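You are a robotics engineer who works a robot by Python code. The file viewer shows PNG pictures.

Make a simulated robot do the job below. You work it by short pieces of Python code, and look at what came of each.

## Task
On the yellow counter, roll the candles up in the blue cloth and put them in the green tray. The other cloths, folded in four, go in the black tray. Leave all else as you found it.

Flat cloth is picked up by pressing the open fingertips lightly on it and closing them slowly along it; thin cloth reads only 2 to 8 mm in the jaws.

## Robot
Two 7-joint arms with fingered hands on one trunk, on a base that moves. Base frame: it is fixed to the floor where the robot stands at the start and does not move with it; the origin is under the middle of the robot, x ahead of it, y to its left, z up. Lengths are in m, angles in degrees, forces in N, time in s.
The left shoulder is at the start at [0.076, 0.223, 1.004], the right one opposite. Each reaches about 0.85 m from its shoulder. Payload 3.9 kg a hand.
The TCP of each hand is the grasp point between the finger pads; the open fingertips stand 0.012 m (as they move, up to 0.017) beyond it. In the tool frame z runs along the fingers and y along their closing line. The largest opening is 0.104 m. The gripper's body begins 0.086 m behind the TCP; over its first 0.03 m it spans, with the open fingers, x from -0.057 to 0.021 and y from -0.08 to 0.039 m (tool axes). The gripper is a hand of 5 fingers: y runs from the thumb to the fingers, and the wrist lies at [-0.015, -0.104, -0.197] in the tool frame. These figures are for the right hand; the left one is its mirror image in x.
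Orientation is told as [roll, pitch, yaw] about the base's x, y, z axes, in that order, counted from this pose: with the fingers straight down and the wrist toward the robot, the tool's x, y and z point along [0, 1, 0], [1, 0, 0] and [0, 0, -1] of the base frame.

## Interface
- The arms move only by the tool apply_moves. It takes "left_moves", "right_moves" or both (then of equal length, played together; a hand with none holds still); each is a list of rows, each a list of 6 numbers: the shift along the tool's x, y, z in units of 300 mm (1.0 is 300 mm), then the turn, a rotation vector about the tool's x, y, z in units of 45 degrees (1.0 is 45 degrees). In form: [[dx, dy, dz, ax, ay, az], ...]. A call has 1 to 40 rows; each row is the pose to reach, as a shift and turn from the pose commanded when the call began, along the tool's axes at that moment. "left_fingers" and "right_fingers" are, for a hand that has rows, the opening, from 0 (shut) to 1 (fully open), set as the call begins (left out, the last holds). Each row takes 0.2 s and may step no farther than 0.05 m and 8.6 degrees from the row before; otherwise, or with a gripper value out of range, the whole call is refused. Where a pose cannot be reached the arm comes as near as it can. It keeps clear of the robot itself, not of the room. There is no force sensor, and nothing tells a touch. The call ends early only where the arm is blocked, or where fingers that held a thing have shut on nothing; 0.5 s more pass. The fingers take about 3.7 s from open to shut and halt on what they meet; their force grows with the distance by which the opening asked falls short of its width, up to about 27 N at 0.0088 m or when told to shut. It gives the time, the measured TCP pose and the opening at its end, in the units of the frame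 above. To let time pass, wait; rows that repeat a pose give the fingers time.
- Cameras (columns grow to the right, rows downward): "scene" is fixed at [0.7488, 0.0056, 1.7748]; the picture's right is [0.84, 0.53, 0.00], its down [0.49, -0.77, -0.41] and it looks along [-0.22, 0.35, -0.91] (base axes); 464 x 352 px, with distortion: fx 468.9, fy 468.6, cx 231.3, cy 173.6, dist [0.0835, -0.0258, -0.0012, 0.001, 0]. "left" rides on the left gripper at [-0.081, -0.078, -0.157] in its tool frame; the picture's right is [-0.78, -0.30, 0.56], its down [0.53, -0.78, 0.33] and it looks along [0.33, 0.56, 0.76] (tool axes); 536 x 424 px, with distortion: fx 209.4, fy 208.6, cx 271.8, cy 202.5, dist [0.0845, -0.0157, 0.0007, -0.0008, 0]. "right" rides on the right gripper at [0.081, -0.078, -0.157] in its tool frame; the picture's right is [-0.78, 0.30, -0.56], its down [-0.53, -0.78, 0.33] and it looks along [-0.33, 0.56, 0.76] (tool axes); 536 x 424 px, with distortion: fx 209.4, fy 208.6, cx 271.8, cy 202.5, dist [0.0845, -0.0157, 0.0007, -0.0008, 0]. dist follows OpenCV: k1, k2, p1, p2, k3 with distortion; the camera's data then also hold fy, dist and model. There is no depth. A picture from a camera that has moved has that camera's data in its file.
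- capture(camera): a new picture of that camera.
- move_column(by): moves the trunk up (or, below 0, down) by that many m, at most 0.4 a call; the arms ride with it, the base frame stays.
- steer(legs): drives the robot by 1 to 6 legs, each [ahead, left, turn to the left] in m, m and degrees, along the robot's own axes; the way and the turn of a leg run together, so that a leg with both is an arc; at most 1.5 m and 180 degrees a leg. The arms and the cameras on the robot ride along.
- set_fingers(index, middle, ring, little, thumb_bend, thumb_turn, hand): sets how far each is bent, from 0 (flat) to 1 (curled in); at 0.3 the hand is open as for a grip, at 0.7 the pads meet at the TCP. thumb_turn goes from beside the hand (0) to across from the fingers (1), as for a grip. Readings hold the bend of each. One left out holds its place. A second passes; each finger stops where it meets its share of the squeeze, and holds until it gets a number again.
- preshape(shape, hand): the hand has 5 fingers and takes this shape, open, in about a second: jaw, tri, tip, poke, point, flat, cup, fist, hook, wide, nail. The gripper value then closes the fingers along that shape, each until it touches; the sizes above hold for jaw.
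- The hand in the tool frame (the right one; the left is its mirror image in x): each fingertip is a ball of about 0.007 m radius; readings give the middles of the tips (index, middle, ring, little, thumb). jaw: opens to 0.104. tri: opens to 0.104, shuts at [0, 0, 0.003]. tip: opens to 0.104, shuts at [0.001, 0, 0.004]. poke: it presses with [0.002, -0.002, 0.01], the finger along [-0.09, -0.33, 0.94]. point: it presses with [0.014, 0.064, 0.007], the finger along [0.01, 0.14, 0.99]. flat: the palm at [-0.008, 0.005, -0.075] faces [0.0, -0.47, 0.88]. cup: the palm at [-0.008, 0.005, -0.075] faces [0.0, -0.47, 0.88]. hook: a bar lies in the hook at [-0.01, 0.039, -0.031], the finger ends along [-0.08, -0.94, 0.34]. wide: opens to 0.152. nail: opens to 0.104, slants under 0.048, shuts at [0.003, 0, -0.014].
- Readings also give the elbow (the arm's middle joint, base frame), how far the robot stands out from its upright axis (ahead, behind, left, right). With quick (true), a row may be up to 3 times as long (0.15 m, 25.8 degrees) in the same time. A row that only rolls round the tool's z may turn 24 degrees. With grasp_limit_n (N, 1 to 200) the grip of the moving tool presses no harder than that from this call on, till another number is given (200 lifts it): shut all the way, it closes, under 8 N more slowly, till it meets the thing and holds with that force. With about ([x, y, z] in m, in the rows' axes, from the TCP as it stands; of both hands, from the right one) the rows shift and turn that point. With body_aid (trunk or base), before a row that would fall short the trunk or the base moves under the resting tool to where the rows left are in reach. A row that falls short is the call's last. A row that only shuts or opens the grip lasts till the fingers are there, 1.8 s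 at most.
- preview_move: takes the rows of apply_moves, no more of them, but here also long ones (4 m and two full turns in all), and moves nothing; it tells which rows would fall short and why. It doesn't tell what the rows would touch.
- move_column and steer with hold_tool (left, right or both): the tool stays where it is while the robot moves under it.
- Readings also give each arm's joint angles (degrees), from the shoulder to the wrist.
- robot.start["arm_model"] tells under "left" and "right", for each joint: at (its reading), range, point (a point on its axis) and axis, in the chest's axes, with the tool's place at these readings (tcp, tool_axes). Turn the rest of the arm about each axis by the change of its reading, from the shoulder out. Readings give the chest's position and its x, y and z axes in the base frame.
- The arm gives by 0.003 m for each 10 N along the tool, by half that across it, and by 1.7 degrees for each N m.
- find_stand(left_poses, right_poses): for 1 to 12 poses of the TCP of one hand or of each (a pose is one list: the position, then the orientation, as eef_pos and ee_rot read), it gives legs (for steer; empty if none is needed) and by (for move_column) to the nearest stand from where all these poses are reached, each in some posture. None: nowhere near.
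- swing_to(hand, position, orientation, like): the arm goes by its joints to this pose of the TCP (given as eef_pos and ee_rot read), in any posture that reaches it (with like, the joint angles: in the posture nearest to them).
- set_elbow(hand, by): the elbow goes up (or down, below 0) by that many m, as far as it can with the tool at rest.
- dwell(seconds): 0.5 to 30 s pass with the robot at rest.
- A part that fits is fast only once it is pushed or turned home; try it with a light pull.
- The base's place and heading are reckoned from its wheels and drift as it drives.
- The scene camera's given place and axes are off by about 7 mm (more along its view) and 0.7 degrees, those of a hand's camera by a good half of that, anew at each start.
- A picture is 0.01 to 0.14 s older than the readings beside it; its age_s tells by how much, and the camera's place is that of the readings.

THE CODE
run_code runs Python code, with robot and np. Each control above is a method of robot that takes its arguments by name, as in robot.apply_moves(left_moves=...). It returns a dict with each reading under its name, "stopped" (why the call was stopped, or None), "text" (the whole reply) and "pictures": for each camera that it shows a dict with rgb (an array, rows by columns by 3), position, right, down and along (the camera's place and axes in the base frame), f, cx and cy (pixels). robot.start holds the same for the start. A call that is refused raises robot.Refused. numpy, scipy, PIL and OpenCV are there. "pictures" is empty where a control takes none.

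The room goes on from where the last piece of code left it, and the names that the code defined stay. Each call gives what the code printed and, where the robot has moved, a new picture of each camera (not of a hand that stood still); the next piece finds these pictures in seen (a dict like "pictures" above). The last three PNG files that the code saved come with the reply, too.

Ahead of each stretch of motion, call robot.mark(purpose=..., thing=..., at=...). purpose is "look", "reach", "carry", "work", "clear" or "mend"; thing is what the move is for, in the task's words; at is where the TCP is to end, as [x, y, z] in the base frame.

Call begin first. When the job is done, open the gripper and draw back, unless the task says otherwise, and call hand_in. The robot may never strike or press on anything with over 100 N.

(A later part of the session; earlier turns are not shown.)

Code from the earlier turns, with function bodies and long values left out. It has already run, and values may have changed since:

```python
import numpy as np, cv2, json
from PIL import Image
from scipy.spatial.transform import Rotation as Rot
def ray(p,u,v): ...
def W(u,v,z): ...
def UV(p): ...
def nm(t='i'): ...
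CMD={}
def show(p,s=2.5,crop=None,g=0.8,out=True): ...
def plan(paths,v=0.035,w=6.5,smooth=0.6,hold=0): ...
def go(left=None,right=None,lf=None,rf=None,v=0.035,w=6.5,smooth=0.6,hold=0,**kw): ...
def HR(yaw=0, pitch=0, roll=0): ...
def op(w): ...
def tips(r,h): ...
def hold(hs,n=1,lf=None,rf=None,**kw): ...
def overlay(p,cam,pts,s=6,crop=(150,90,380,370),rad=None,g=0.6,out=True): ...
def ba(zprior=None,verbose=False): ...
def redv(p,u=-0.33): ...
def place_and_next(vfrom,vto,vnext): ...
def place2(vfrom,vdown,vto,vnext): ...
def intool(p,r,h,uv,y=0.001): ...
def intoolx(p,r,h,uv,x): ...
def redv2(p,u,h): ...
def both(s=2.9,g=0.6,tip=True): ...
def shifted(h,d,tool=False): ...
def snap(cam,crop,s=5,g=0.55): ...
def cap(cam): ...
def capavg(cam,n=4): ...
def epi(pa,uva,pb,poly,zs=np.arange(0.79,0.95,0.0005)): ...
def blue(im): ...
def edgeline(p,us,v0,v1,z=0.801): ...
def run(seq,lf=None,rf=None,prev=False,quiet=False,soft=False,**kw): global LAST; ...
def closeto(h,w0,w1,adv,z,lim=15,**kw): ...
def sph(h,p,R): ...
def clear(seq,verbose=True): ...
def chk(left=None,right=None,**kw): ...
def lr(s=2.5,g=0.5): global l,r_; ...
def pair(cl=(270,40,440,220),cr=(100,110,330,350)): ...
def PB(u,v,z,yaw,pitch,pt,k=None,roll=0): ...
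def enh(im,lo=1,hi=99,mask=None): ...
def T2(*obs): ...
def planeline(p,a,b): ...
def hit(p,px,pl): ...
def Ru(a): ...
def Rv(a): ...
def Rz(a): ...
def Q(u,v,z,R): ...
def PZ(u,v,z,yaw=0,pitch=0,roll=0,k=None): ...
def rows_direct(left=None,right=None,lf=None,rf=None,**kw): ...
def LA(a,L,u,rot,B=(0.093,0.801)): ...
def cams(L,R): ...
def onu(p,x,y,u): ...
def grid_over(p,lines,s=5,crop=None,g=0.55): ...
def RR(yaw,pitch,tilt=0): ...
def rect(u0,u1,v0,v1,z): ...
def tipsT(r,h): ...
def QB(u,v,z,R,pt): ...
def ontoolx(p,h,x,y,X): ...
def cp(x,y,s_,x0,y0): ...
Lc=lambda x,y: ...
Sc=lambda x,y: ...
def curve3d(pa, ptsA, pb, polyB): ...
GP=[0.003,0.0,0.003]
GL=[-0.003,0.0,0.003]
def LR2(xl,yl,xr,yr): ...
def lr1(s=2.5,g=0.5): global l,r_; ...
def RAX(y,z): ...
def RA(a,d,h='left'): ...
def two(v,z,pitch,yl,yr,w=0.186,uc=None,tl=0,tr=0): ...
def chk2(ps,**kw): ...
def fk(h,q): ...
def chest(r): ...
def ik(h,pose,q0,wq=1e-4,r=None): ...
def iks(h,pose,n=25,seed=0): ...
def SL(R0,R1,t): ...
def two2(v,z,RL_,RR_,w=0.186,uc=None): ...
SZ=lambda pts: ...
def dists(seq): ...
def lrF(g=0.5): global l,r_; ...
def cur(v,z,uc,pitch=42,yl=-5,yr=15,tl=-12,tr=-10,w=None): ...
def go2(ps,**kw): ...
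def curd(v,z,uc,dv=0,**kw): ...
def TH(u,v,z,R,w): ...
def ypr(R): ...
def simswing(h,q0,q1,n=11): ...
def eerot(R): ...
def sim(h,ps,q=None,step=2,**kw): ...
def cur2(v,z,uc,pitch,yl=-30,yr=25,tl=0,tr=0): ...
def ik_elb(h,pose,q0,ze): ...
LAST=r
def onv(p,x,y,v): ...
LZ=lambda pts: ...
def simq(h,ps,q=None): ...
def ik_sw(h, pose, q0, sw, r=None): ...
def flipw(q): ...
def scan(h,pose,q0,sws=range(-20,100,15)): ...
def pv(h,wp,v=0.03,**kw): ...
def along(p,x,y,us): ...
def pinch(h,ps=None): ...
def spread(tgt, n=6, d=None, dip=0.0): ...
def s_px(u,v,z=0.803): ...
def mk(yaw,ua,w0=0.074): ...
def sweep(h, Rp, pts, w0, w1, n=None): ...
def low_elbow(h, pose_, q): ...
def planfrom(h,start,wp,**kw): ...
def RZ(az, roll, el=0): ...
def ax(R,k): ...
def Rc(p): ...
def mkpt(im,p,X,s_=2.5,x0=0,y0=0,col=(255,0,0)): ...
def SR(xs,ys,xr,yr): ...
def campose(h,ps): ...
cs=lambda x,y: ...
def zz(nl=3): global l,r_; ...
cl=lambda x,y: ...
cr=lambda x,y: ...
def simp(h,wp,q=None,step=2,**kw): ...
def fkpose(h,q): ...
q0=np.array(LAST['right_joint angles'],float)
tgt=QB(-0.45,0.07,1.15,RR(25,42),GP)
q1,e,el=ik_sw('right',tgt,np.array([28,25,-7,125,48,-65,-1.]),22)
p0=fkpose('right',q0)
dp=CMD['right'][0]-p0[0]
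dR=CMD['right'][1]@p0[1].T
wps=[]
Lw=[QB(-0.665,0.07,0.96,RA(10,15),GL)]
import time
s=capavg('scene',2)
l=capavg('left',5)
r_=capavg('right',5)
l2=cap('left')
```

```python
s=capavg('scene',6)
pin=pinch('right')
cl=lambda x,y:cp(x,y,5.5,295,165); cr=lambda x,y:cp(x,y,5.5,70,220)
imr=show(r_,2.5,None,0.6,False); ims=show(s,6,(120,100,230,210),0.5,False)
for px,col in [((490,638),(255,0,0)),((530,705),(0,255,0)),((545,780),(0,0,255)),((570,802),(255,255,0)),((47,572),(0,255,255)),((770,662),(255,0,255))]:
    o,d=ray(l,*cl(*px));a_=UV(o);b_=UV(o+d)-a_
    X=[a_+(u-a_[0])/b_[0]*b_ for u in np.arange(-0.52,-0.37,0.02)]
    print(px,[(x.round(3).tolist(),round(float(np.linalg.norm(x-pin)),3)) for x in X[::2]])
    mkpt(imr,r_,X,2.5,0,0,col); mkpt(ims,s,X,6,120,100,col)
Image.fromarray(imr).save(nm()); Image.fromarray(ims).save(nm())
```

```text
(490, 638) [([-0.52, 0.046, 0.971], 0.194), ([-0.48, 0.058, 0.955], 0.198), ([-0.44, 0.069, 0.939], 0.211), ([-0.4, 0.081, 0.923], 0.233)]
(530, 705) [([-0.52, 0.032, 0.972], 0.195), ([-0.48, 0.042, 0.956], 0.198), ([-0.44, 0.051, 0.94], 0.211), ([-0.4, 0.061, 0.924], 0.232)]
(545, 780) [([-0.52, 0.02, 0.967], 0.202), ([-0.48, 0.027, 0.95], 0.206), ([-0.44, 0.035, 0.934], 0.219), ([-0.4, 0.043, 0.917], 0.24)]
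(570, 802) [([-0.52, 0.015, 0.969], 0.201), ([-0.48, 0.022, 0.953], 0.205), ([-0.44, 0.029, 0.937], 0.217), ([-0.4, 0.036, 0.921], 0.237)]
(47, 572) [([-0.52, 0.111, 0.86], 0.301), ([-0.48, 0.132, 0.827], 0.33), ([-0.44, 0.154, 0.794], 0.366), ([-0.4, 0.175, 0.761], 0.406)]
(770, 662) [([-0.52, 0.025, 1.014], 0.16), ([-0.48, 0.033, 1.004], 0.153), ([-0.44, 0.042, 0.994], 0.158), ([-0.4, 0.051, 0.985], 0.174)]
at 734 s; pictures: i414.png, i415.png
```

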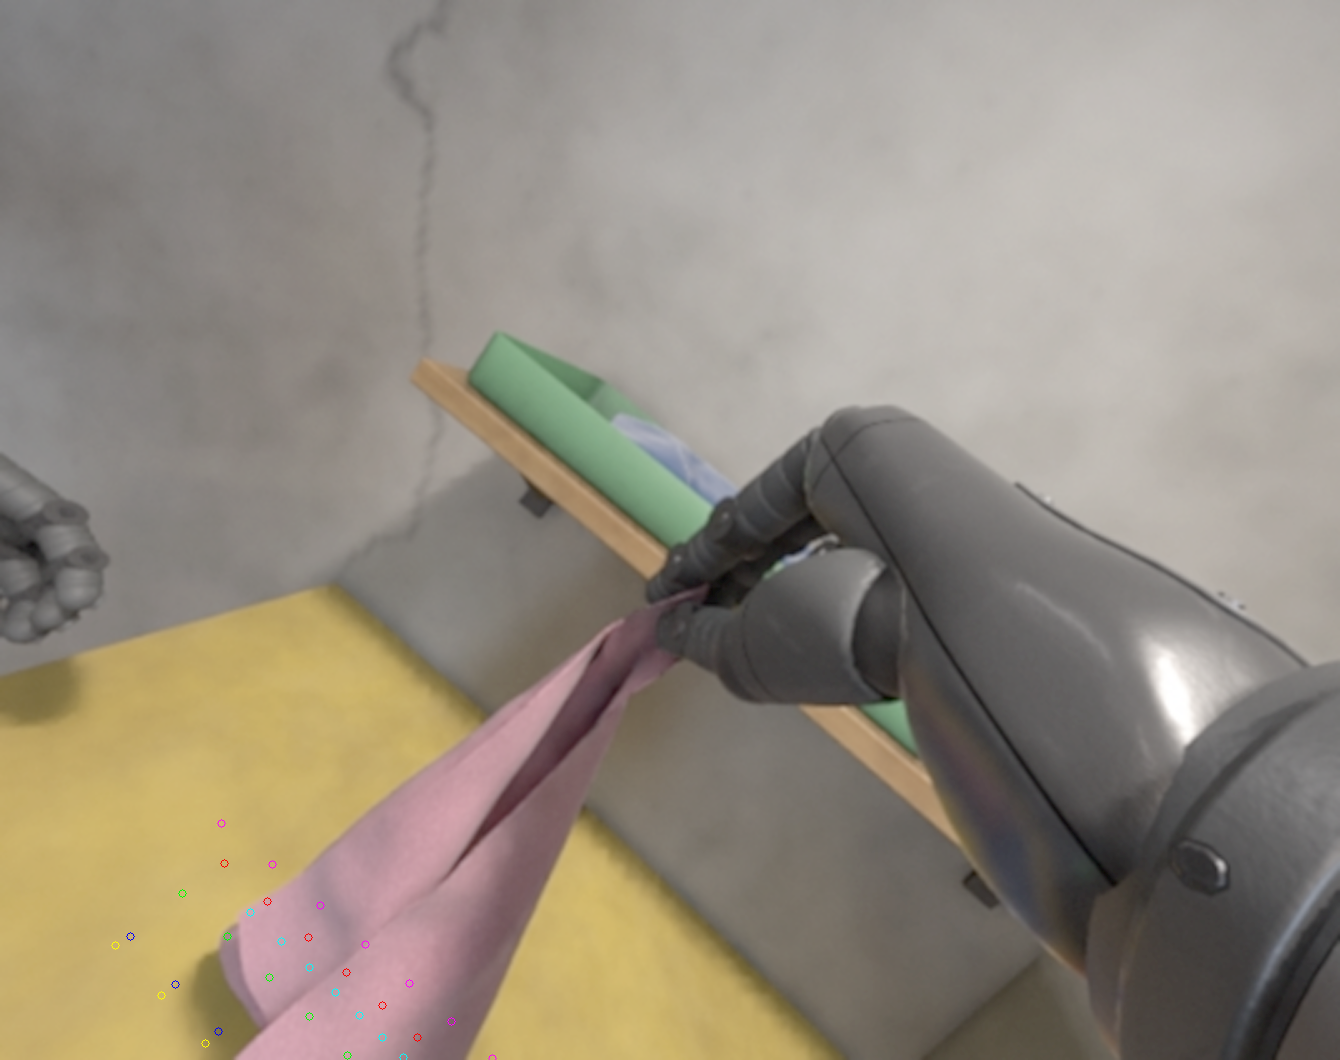

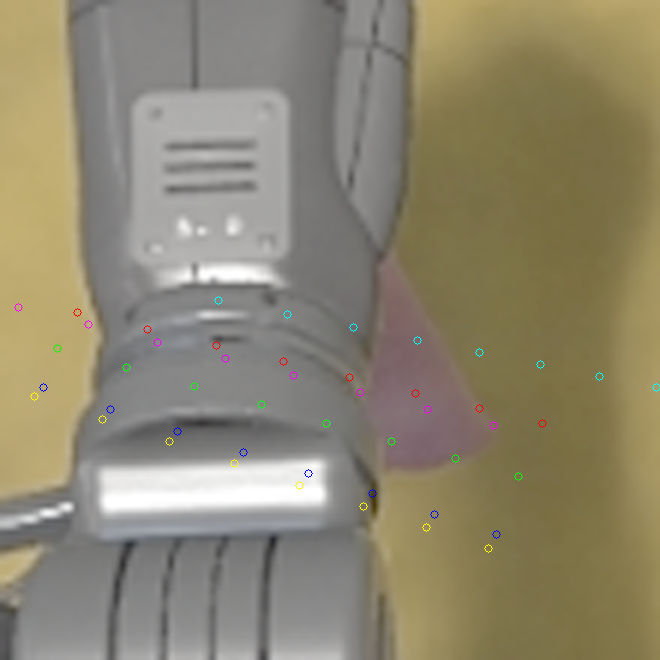

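```python
robot.mark(purpose='reach',thing='pink cloth (second corner)',at=list(map(float,W(-0.47,0.045,0.955))))
Rw=[QB(-0.44,0.07,1.155,RR(-10,42),GP)]
Lw=[QB(-0.565,0.035,0.955,RA(3,12),GL)]
simp('right',Rw,w=4.5);simp('left',Lw);chk(Lw,Rw,w=4.5,smooth=1.0)
r=go(left=Lw,right=Rw,w=4.5,smooth=1.0,soft=True)
time.sleep(2.5)
lr(); s=capavg('scene',3); show(s,6,(90,90,230,230),0.6)
```

```text
[29, 16, -5, 129, 35, -74, 1] 0.0 [-0.3  -0.26  0.97]
   [29, 12, -8, 132, 21, -77, 7] 0.0 [-0.32 -0.26  0.96]
   [29, 8, -12, 134, 6, -81, 11] 0.0 [-0.34 -0.25  0.96]
   [29, 4, -17, 134, -9, -85, 15] 0.0 [-0.36 -0.25  0.96]
   [30, 2, -21, 134, -19, -87, 17] 0.0 [-0.38 -0.24  0.96]
   [30, 2, -21, 134, -19, -87, 17] 0.0 [-0.38 -0.24  0.96]
   [18, 45, -45, 110, 7, -13, 119] 0.0 [-1.06 -0.27  1.01]
   [20, 39, -49, 109, 6, -14, 117] 0.0 [-1.03 -0.26  0.99]
   [21, 35, -51, 108, 5, -15, 116] 0.0 [-1.01 -0.25  0.98]
   [21, 35, -51, 108, 5, -15, 116] 0.0 [-1.01 -0.25  0.98]
clear {}
11 rows every row is in reach
left 
t 736.8 stopped None
  left uvz [-0.5685  0.0347  0.9529] rot [-78.3, -0.1, 104.6] w 0.0347 elb [-1.01 -0.26  0.98] q [20, 34, -50, 108, 5, -15, 115]
  right uvz [-0.4379  0.067   1.157 ] rot [-0.2, -42.0, 91.7] w 0.0 elb [-0.33 -0.23  0.98] q [34, 12, -27, 134, -15, -91, 28]
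at 737 s; pictures: scene, right, left, i416.png, im417.png
```

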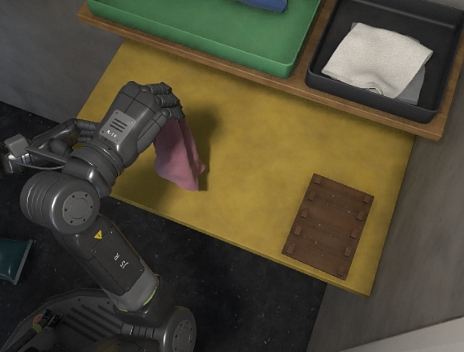

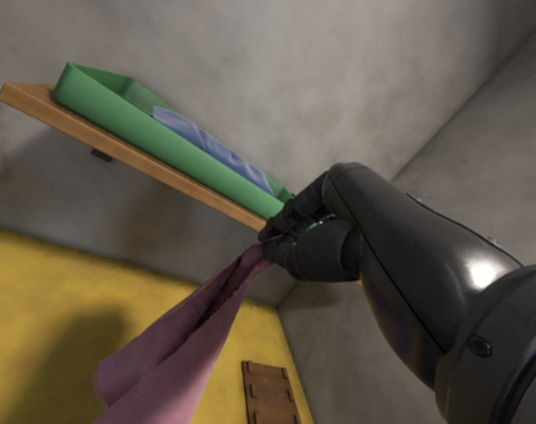

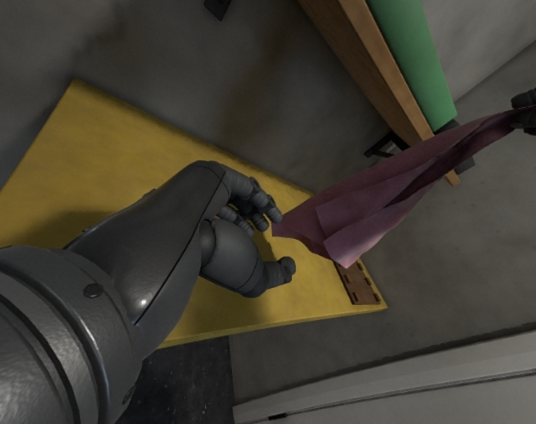

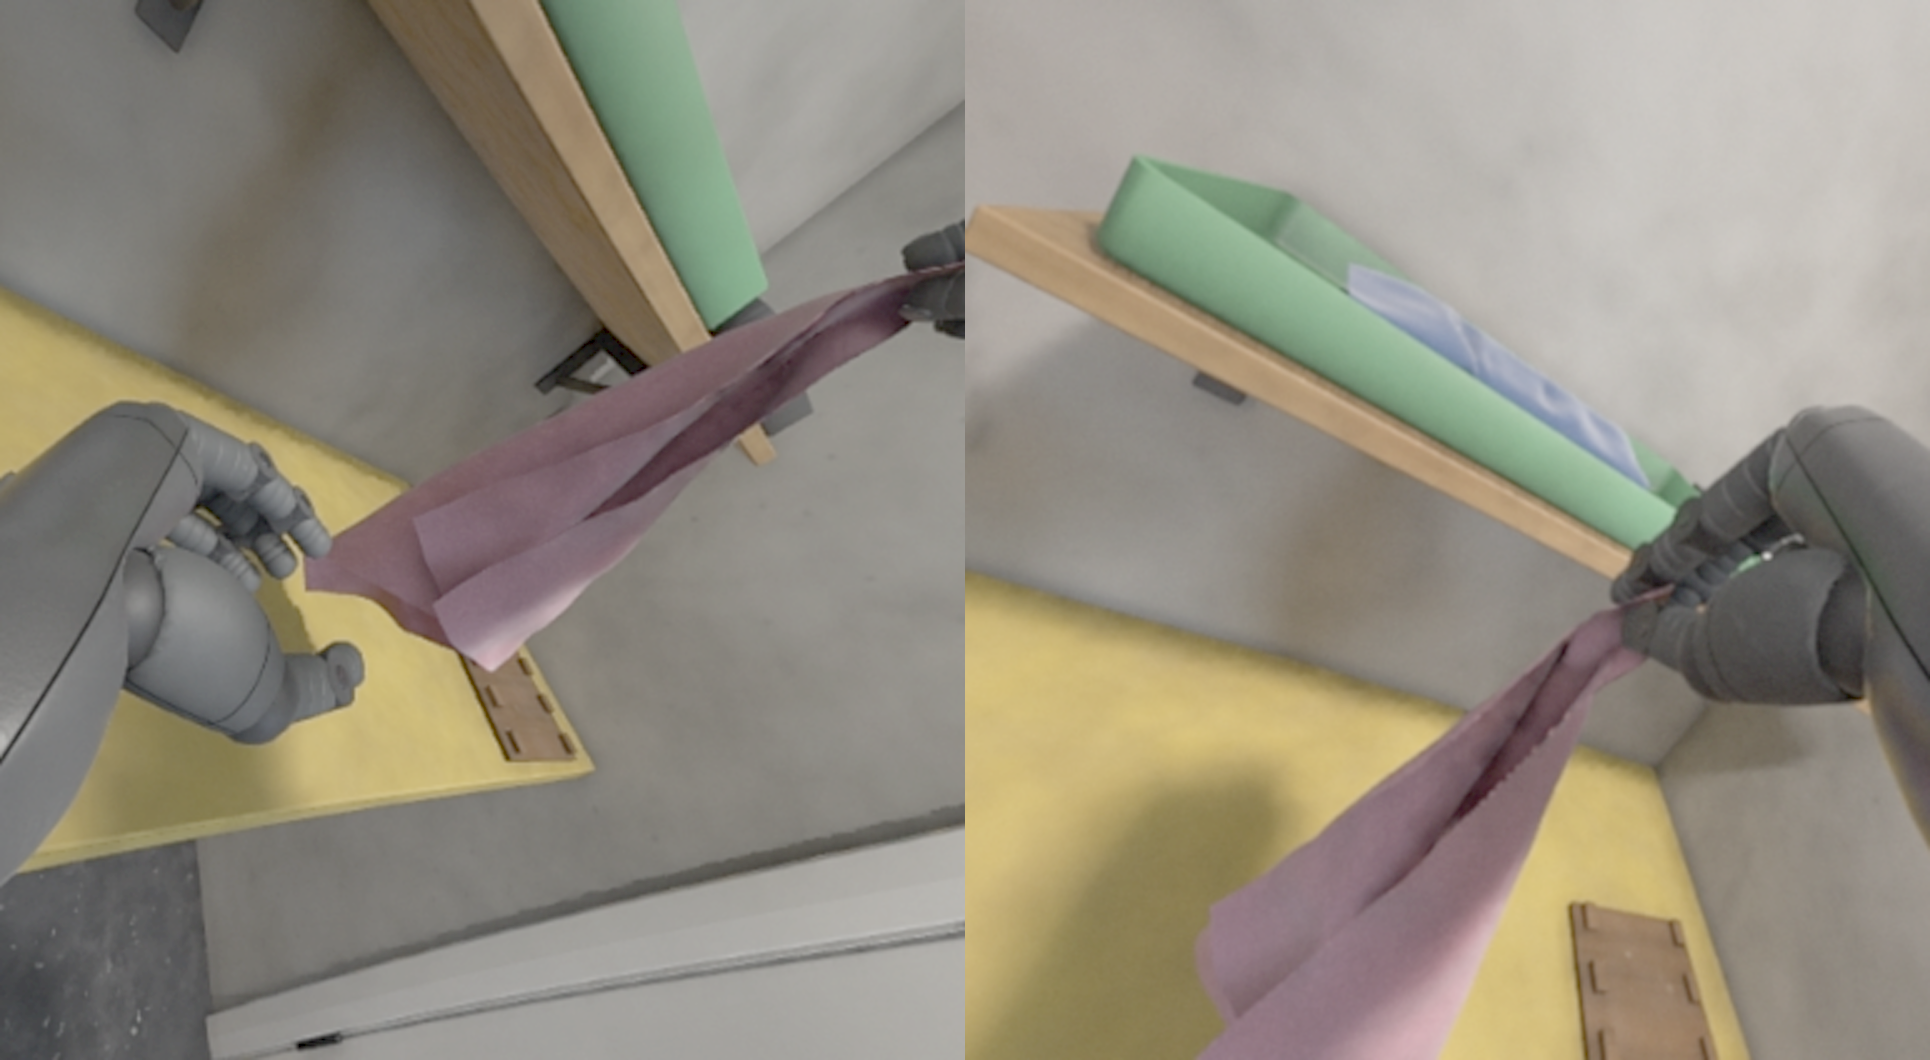

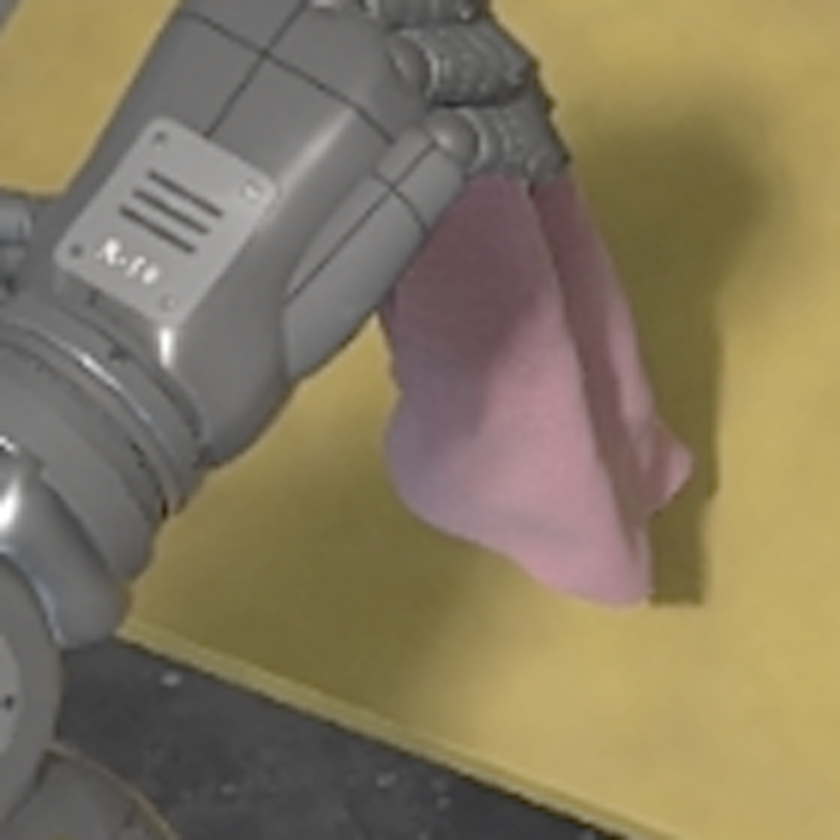

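```python
l=capavg('left',10); r_=capavg('right',8); s=capavg('scene',6)
def enh(p,sc,crop,lo=None,hi=None):
    im=cv2.resize(p['rgb'][crop[1]:crop[3],crop[0]:crop[2]],None,fx=sc,fy=sc,interpolation=cv2.INTER_CUBIC)
    g=im[...,0].astype(float); lo=lo or np.percentile(g,2); hi=hi or np.percentile(g,98)
    o=np.clip((im.astype(float)-lo*0.5)/(hi-lo*0.5),0,1)**0.75*255
    Image.fromarray(o.astype('u1')).save(nm())
enh(l,5.5,(262,80,536,285),40,120)
enh(r_,6,(80,225,290,424),40,130)
```

```text
at 737 s; pictures: i418.png, i419.png
```

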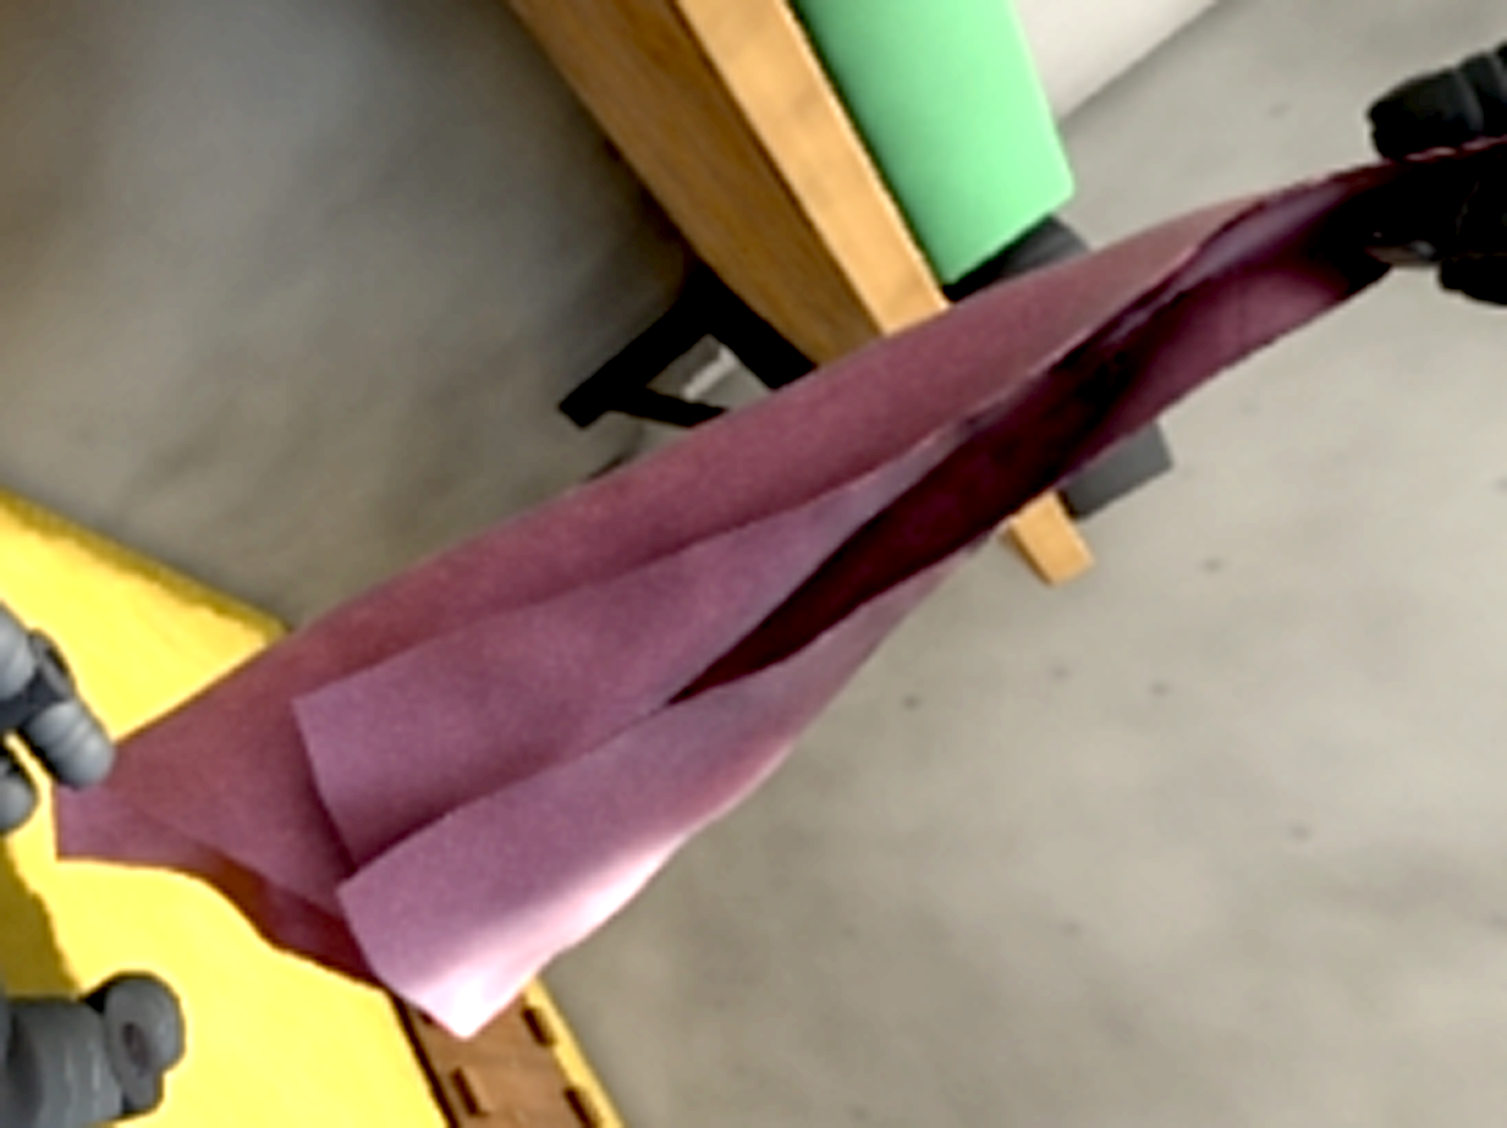

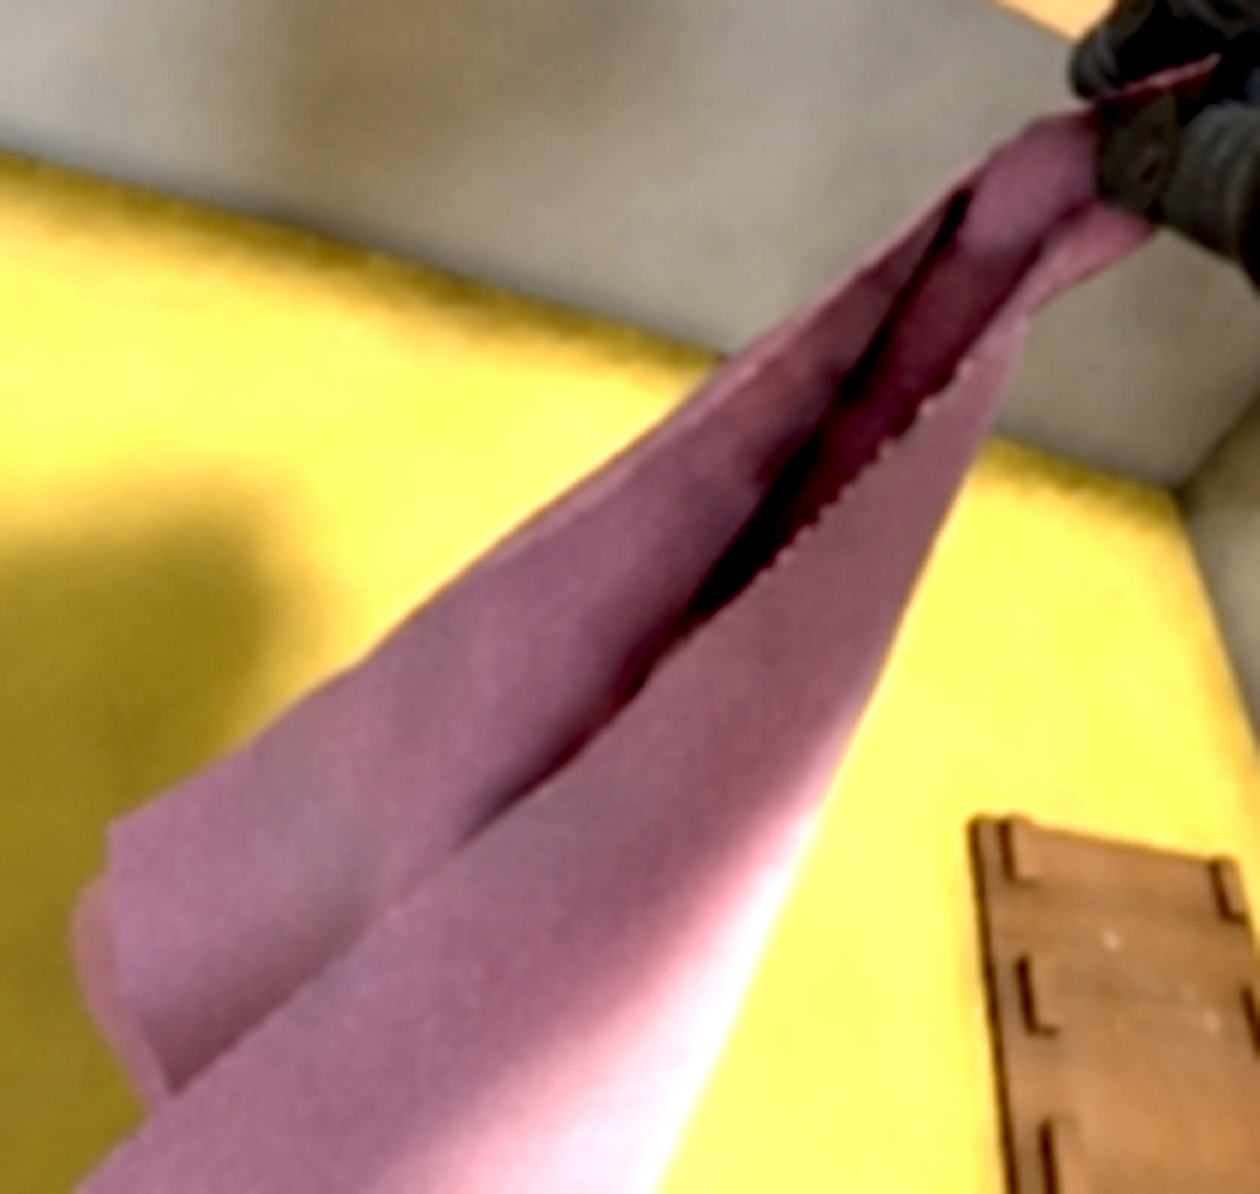

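```python
cl=lambda x,y:cp(x,y,5.5,262,80); cr=lambda x,y:cp(x,y,6,80,225)
pin=pinch('right')
Cc=T2((l,*cl(295,700)),(r_,*cr(110,830)));print('C',Cc,np.linalg.norm(Cc[0]-pin))
print('bottom hem');_=curve3d(l,[cl(*p) for p in [(310,755),(328,810),(345,850)]],r_,[cr(*p) for p in [(110,830),(112,920),(135,1010),(175,1095)]])
print('side hem');_=curve3d(l,[cl(*p) for p in [(400,655),(520,605),(650,562),(800,503),(960,420)]],r_,[cr(*p) for p in [(110,830),(240,750),(320,685),(400,625),(560,520),(750,375),(880,260)]])
print('D',T2((l,*cl(338,885)),(s,*cp(400,395,6,90,90))), 'fold',T2((l,*cl(465,1035)),(s,*cp(410,505,6,90,90))))
print([UV(t).round(3) for t in tips(LAST,'left')])
```

```text
C (array([-0.4984,  0.0799,  0.971 ]), [0.0024, 0.0024]) 0.19329917226930904
bottom hem
[317.9 216.8] (array([-0.4938,  0.0718,  0.967 ]), 0.0)
[321.1 226.8] (array([-0.4854,  0.0628,  0.9611]), 0.0)
[324.2 234. ] (array([-0.4774,  0.0565,  0.9567]), 0.0)
side hem
[334.2 198.6] (array([-0.4821,  0.0855,  0.9918]), 0.0)
[356.  189.5] (array([-0.4788,  0.0797,  1.0179]), 0.0)
[379.7 181.7] (array([-0.4771,  0.0714,  1.0417]), 0.0)
[407. 171.] (array([-0.4735,  0.0657,  1.0662]), 0.0001)
[436.  155.9] (array([-0.466 ,  0.0656,  1.0916]), 0.0001)
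D (array([-0.4788,  0.0557,  0.954 ]), [0.006, 0.006]) fold (array([-0.4593,  0.021 ,  0.9561]), [0.006, 0.006])
[array([-0.564,  0.058,  0.958]), array([-0.569,  0.059,  0.941]), array([-0.575,  0.061,  0.926]), array([-0.591,  0.06 ,  0.913]), array([-0.565,  0.01 ,  0.952])]
at 737 s; pictures: none, as the robot has not moved
```

```python
Rw=[QB(-0.44,0.07,1.155,RR(20,42),GP)]
RL=RA(-14,12)
Lw=[QB(-0.535,0.058,0.982,RL,GL)]
simp('left',Lw);chk(Lw,Rw,w=4,smooth=1.0)
r=go(left=Lw,right=Rw,w=4,smooth=1.0,soft=True)
time.sleep(2.5)
l=capavg('left',5); r_=capavg('right',5)
enh(l,6,(240,110,460,300),40,140)
enh(r_,6,(20,225,290,424),40,150)
```

```text
[26, 36, -56, 106, 9, -12, 115] 0.0 [-1.01 -0.23  1.  ]
   [49, 39, -77, 98, 19, 0, 121] 0.0 [-1.01 -0.16  1.06]
   [55, 38, -83, 95, 20, 4, 123] 0.0 [-1.01 -0.14  1.08]
clear {}
11 rows every row is in reach
left 
t 740.1 stopped None
  left uvz [-0.538   0.0586  0.9806] rot [-78.3, 0.0, 87.5] w 0.0347 elb [-1.01 -0.14  1.08] q [54, 38, -83, 96, 24, 4, 119]
  right uvz [-0.4364  0.0695  1.1567] rot [0.5, -41.8, 120.9] w 0.0 elb [-0.24 -0.27  0.99] q [31, 26, -11, 131, 33, -69, 14]
at 740 s; pictures: scene, right, left, i420.png, i421.png
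```

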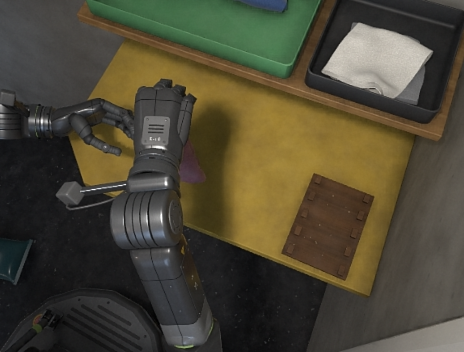

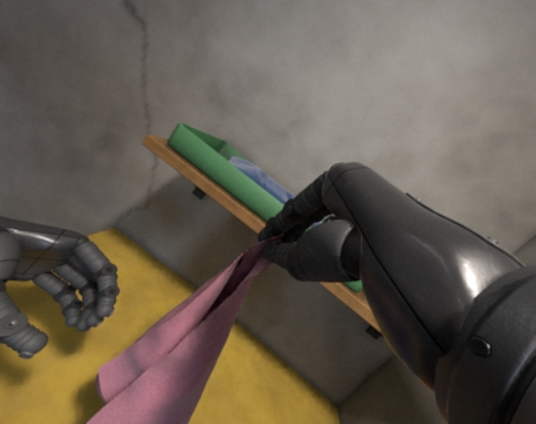

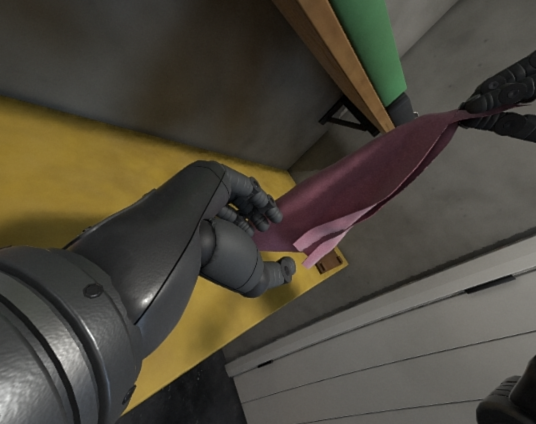

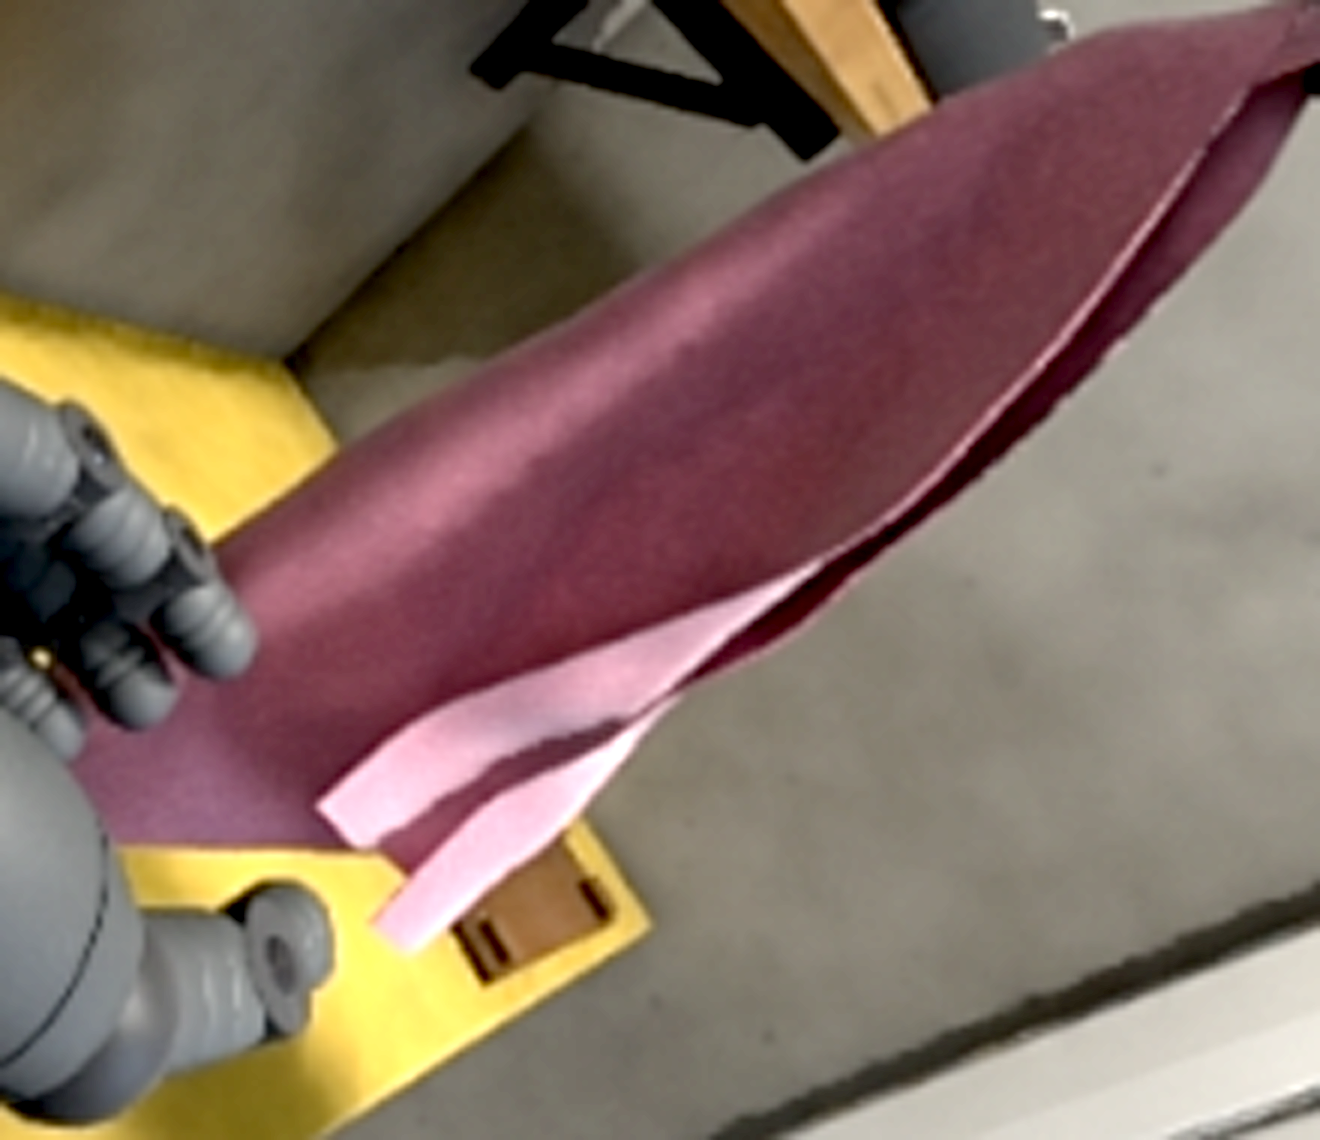

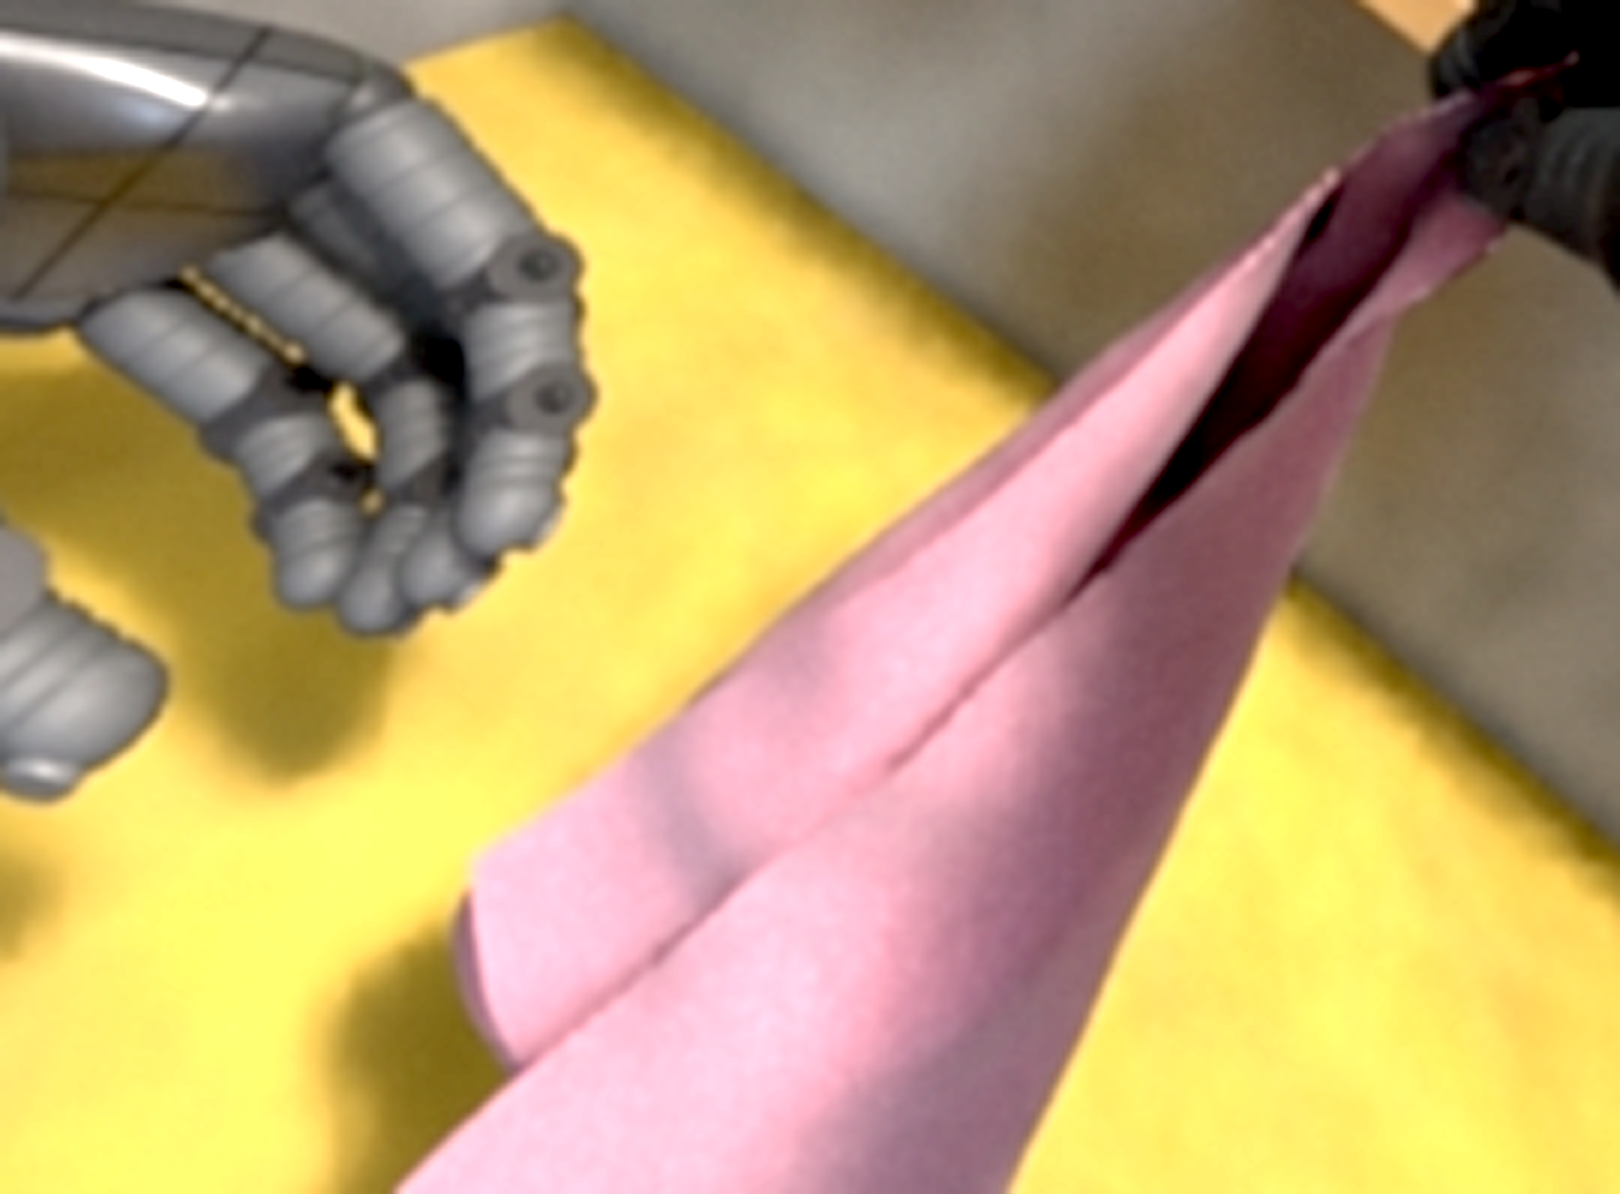

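```python
cl=lambda x,y:cp(x,y,6,240,110); cr=lambda x,y:cp(x,y,6,20,225)
pin=pinch('right')
Cc=T2((l,*cl(317,805)),(r_,*cr(472,865)));print('C',Cc,np.linalg.norm(Cc[0]-pin))
print('index',T2((l,*cl(222,640)),(r_,*cr(500,505))),UV(tips(LAST,'left')[0]).round(4))
print('thumb',T2((l,*cl(285,925)),(r_,*cr(110,700))),UV(tips(LAST,'left')[4]).round(4))
print('bottom hem');_=curve3d(l,[cl(*p) for p in [(335,825),(355,848),(385,860)]],r_,[cr(*p) for p in [(472,865),(475,950),(495,1020),(525,1065),(570,1110)]])
print('side hem');_=curve3d(l,[cl(*p) for p in [(370,755),(440,705),(550,660),(680,612)]],r_,[cr(*p) for p in [(472,865),(620,760),(720,680),(850,590),(1000,450),(1250,250)]])
print('D hem');_=curve3d(l,[cl(*p) for p in [(373,927),(440,850),(510,785),(620,735)]],r_,[cr(*p) for p in [(330,1260),(400,1190),(525,1068),(700,925),(900,760),(1080,600)]])
```

```text
C (array([-0.4915,  0.0533,  0.9642]), [0.0034, 0.0034]) 0.19833249859768323
index (array([-0.5296,  0.0765,  0.988 ]), [0.0027, 0.0027]) [-0.5266  0.0796  0.9852]
thumb (array([-0.5409,  0.0332,  0.9811]), [0.0022, 0.0022]) [-0.5417  0.0338  0.9799]
bottom hem
[295.3 247. ] (array([-0.4914,  0.0499,  0.9664]), 0.0016)
[298.7 250.8] (array([-0.49  ,  0.046 ,  0.9678]), 0.0)
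[303.7 252.8] (array([-0.4859,  0.0418,  0.9696]), 0.0)
side hem
[301.2 235.3] (array([-0.4857,  0.0591,  0.9782]), 0.0001)
[312.8 227. ] (array([-0.482 ,  0.0596,  0.9939]), 0.0001)
[331.2 219.5] (array([-0.4778,  0.0556,  1.0144]), 0.0001)
[352.8 211.5] (array([-0.4727,  0.0509,  1.0362]), 0.0)
D hem
[301.7 264. ] (array([-0.4676,  0.0346,  0.9485]), 0.0001)
[312.8 251.2] (array([-0.4634,  0.0405,  0.9684]), 0.0001)
[324.5 240.3] (array([-0.4589,  0.044 ,  0.9866]), 0.0001)
[342.8 232. ] (array([-0.4553,  0.0413,  1.0094]), 0.0)
at 740 s; pictures: none, as the robot has not moved
```

```python
tg=np.array([-0.472,0.050,0.976])
zt=ax(RL,2)
r=go(left=[QB(*(tg-0.035*zt),RL,GL),QB(*tg,RL,GL)],v=0.016,soft=True,lf=op(0.025))
time.sleep(1)
l=capavg('left',4); r_=capavg('right',4)
enh(l,10,(240,180,360,290),40,140)
enh(r_,8,(50,290,210,424),40,150)
print([UV(t).round(3) for t in tips(r,'left')])
```

```text
t 742.1 stopped None
  left uvz [-0.4751  0.0503  0.9744] rot [-78.3, 0.0, 87.4] w 0.0229 elb [-0.96 -0.13  1.05] q [51, 29, -78, 92, 22, -2, 116]
  right uvz [-0.436   0.0696  1.1567] rot [0.5, -41.9, 120.9] w 0.0 elb [-0.24 -0.27  0.99] q [31, 26, -11, 131, 33, -69, 14]
[array([-0.465,  0.067,  0.979]), array([-0.469,  0.069,  0.962]), array([-0.476,  0.07 ,  0.948]), array([-0.489,  0.076,  0.934]), array([-0.477,  0.03 ,  0.974])]
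at 742 s; pictures: scene, left, i422.png, i423.png
```

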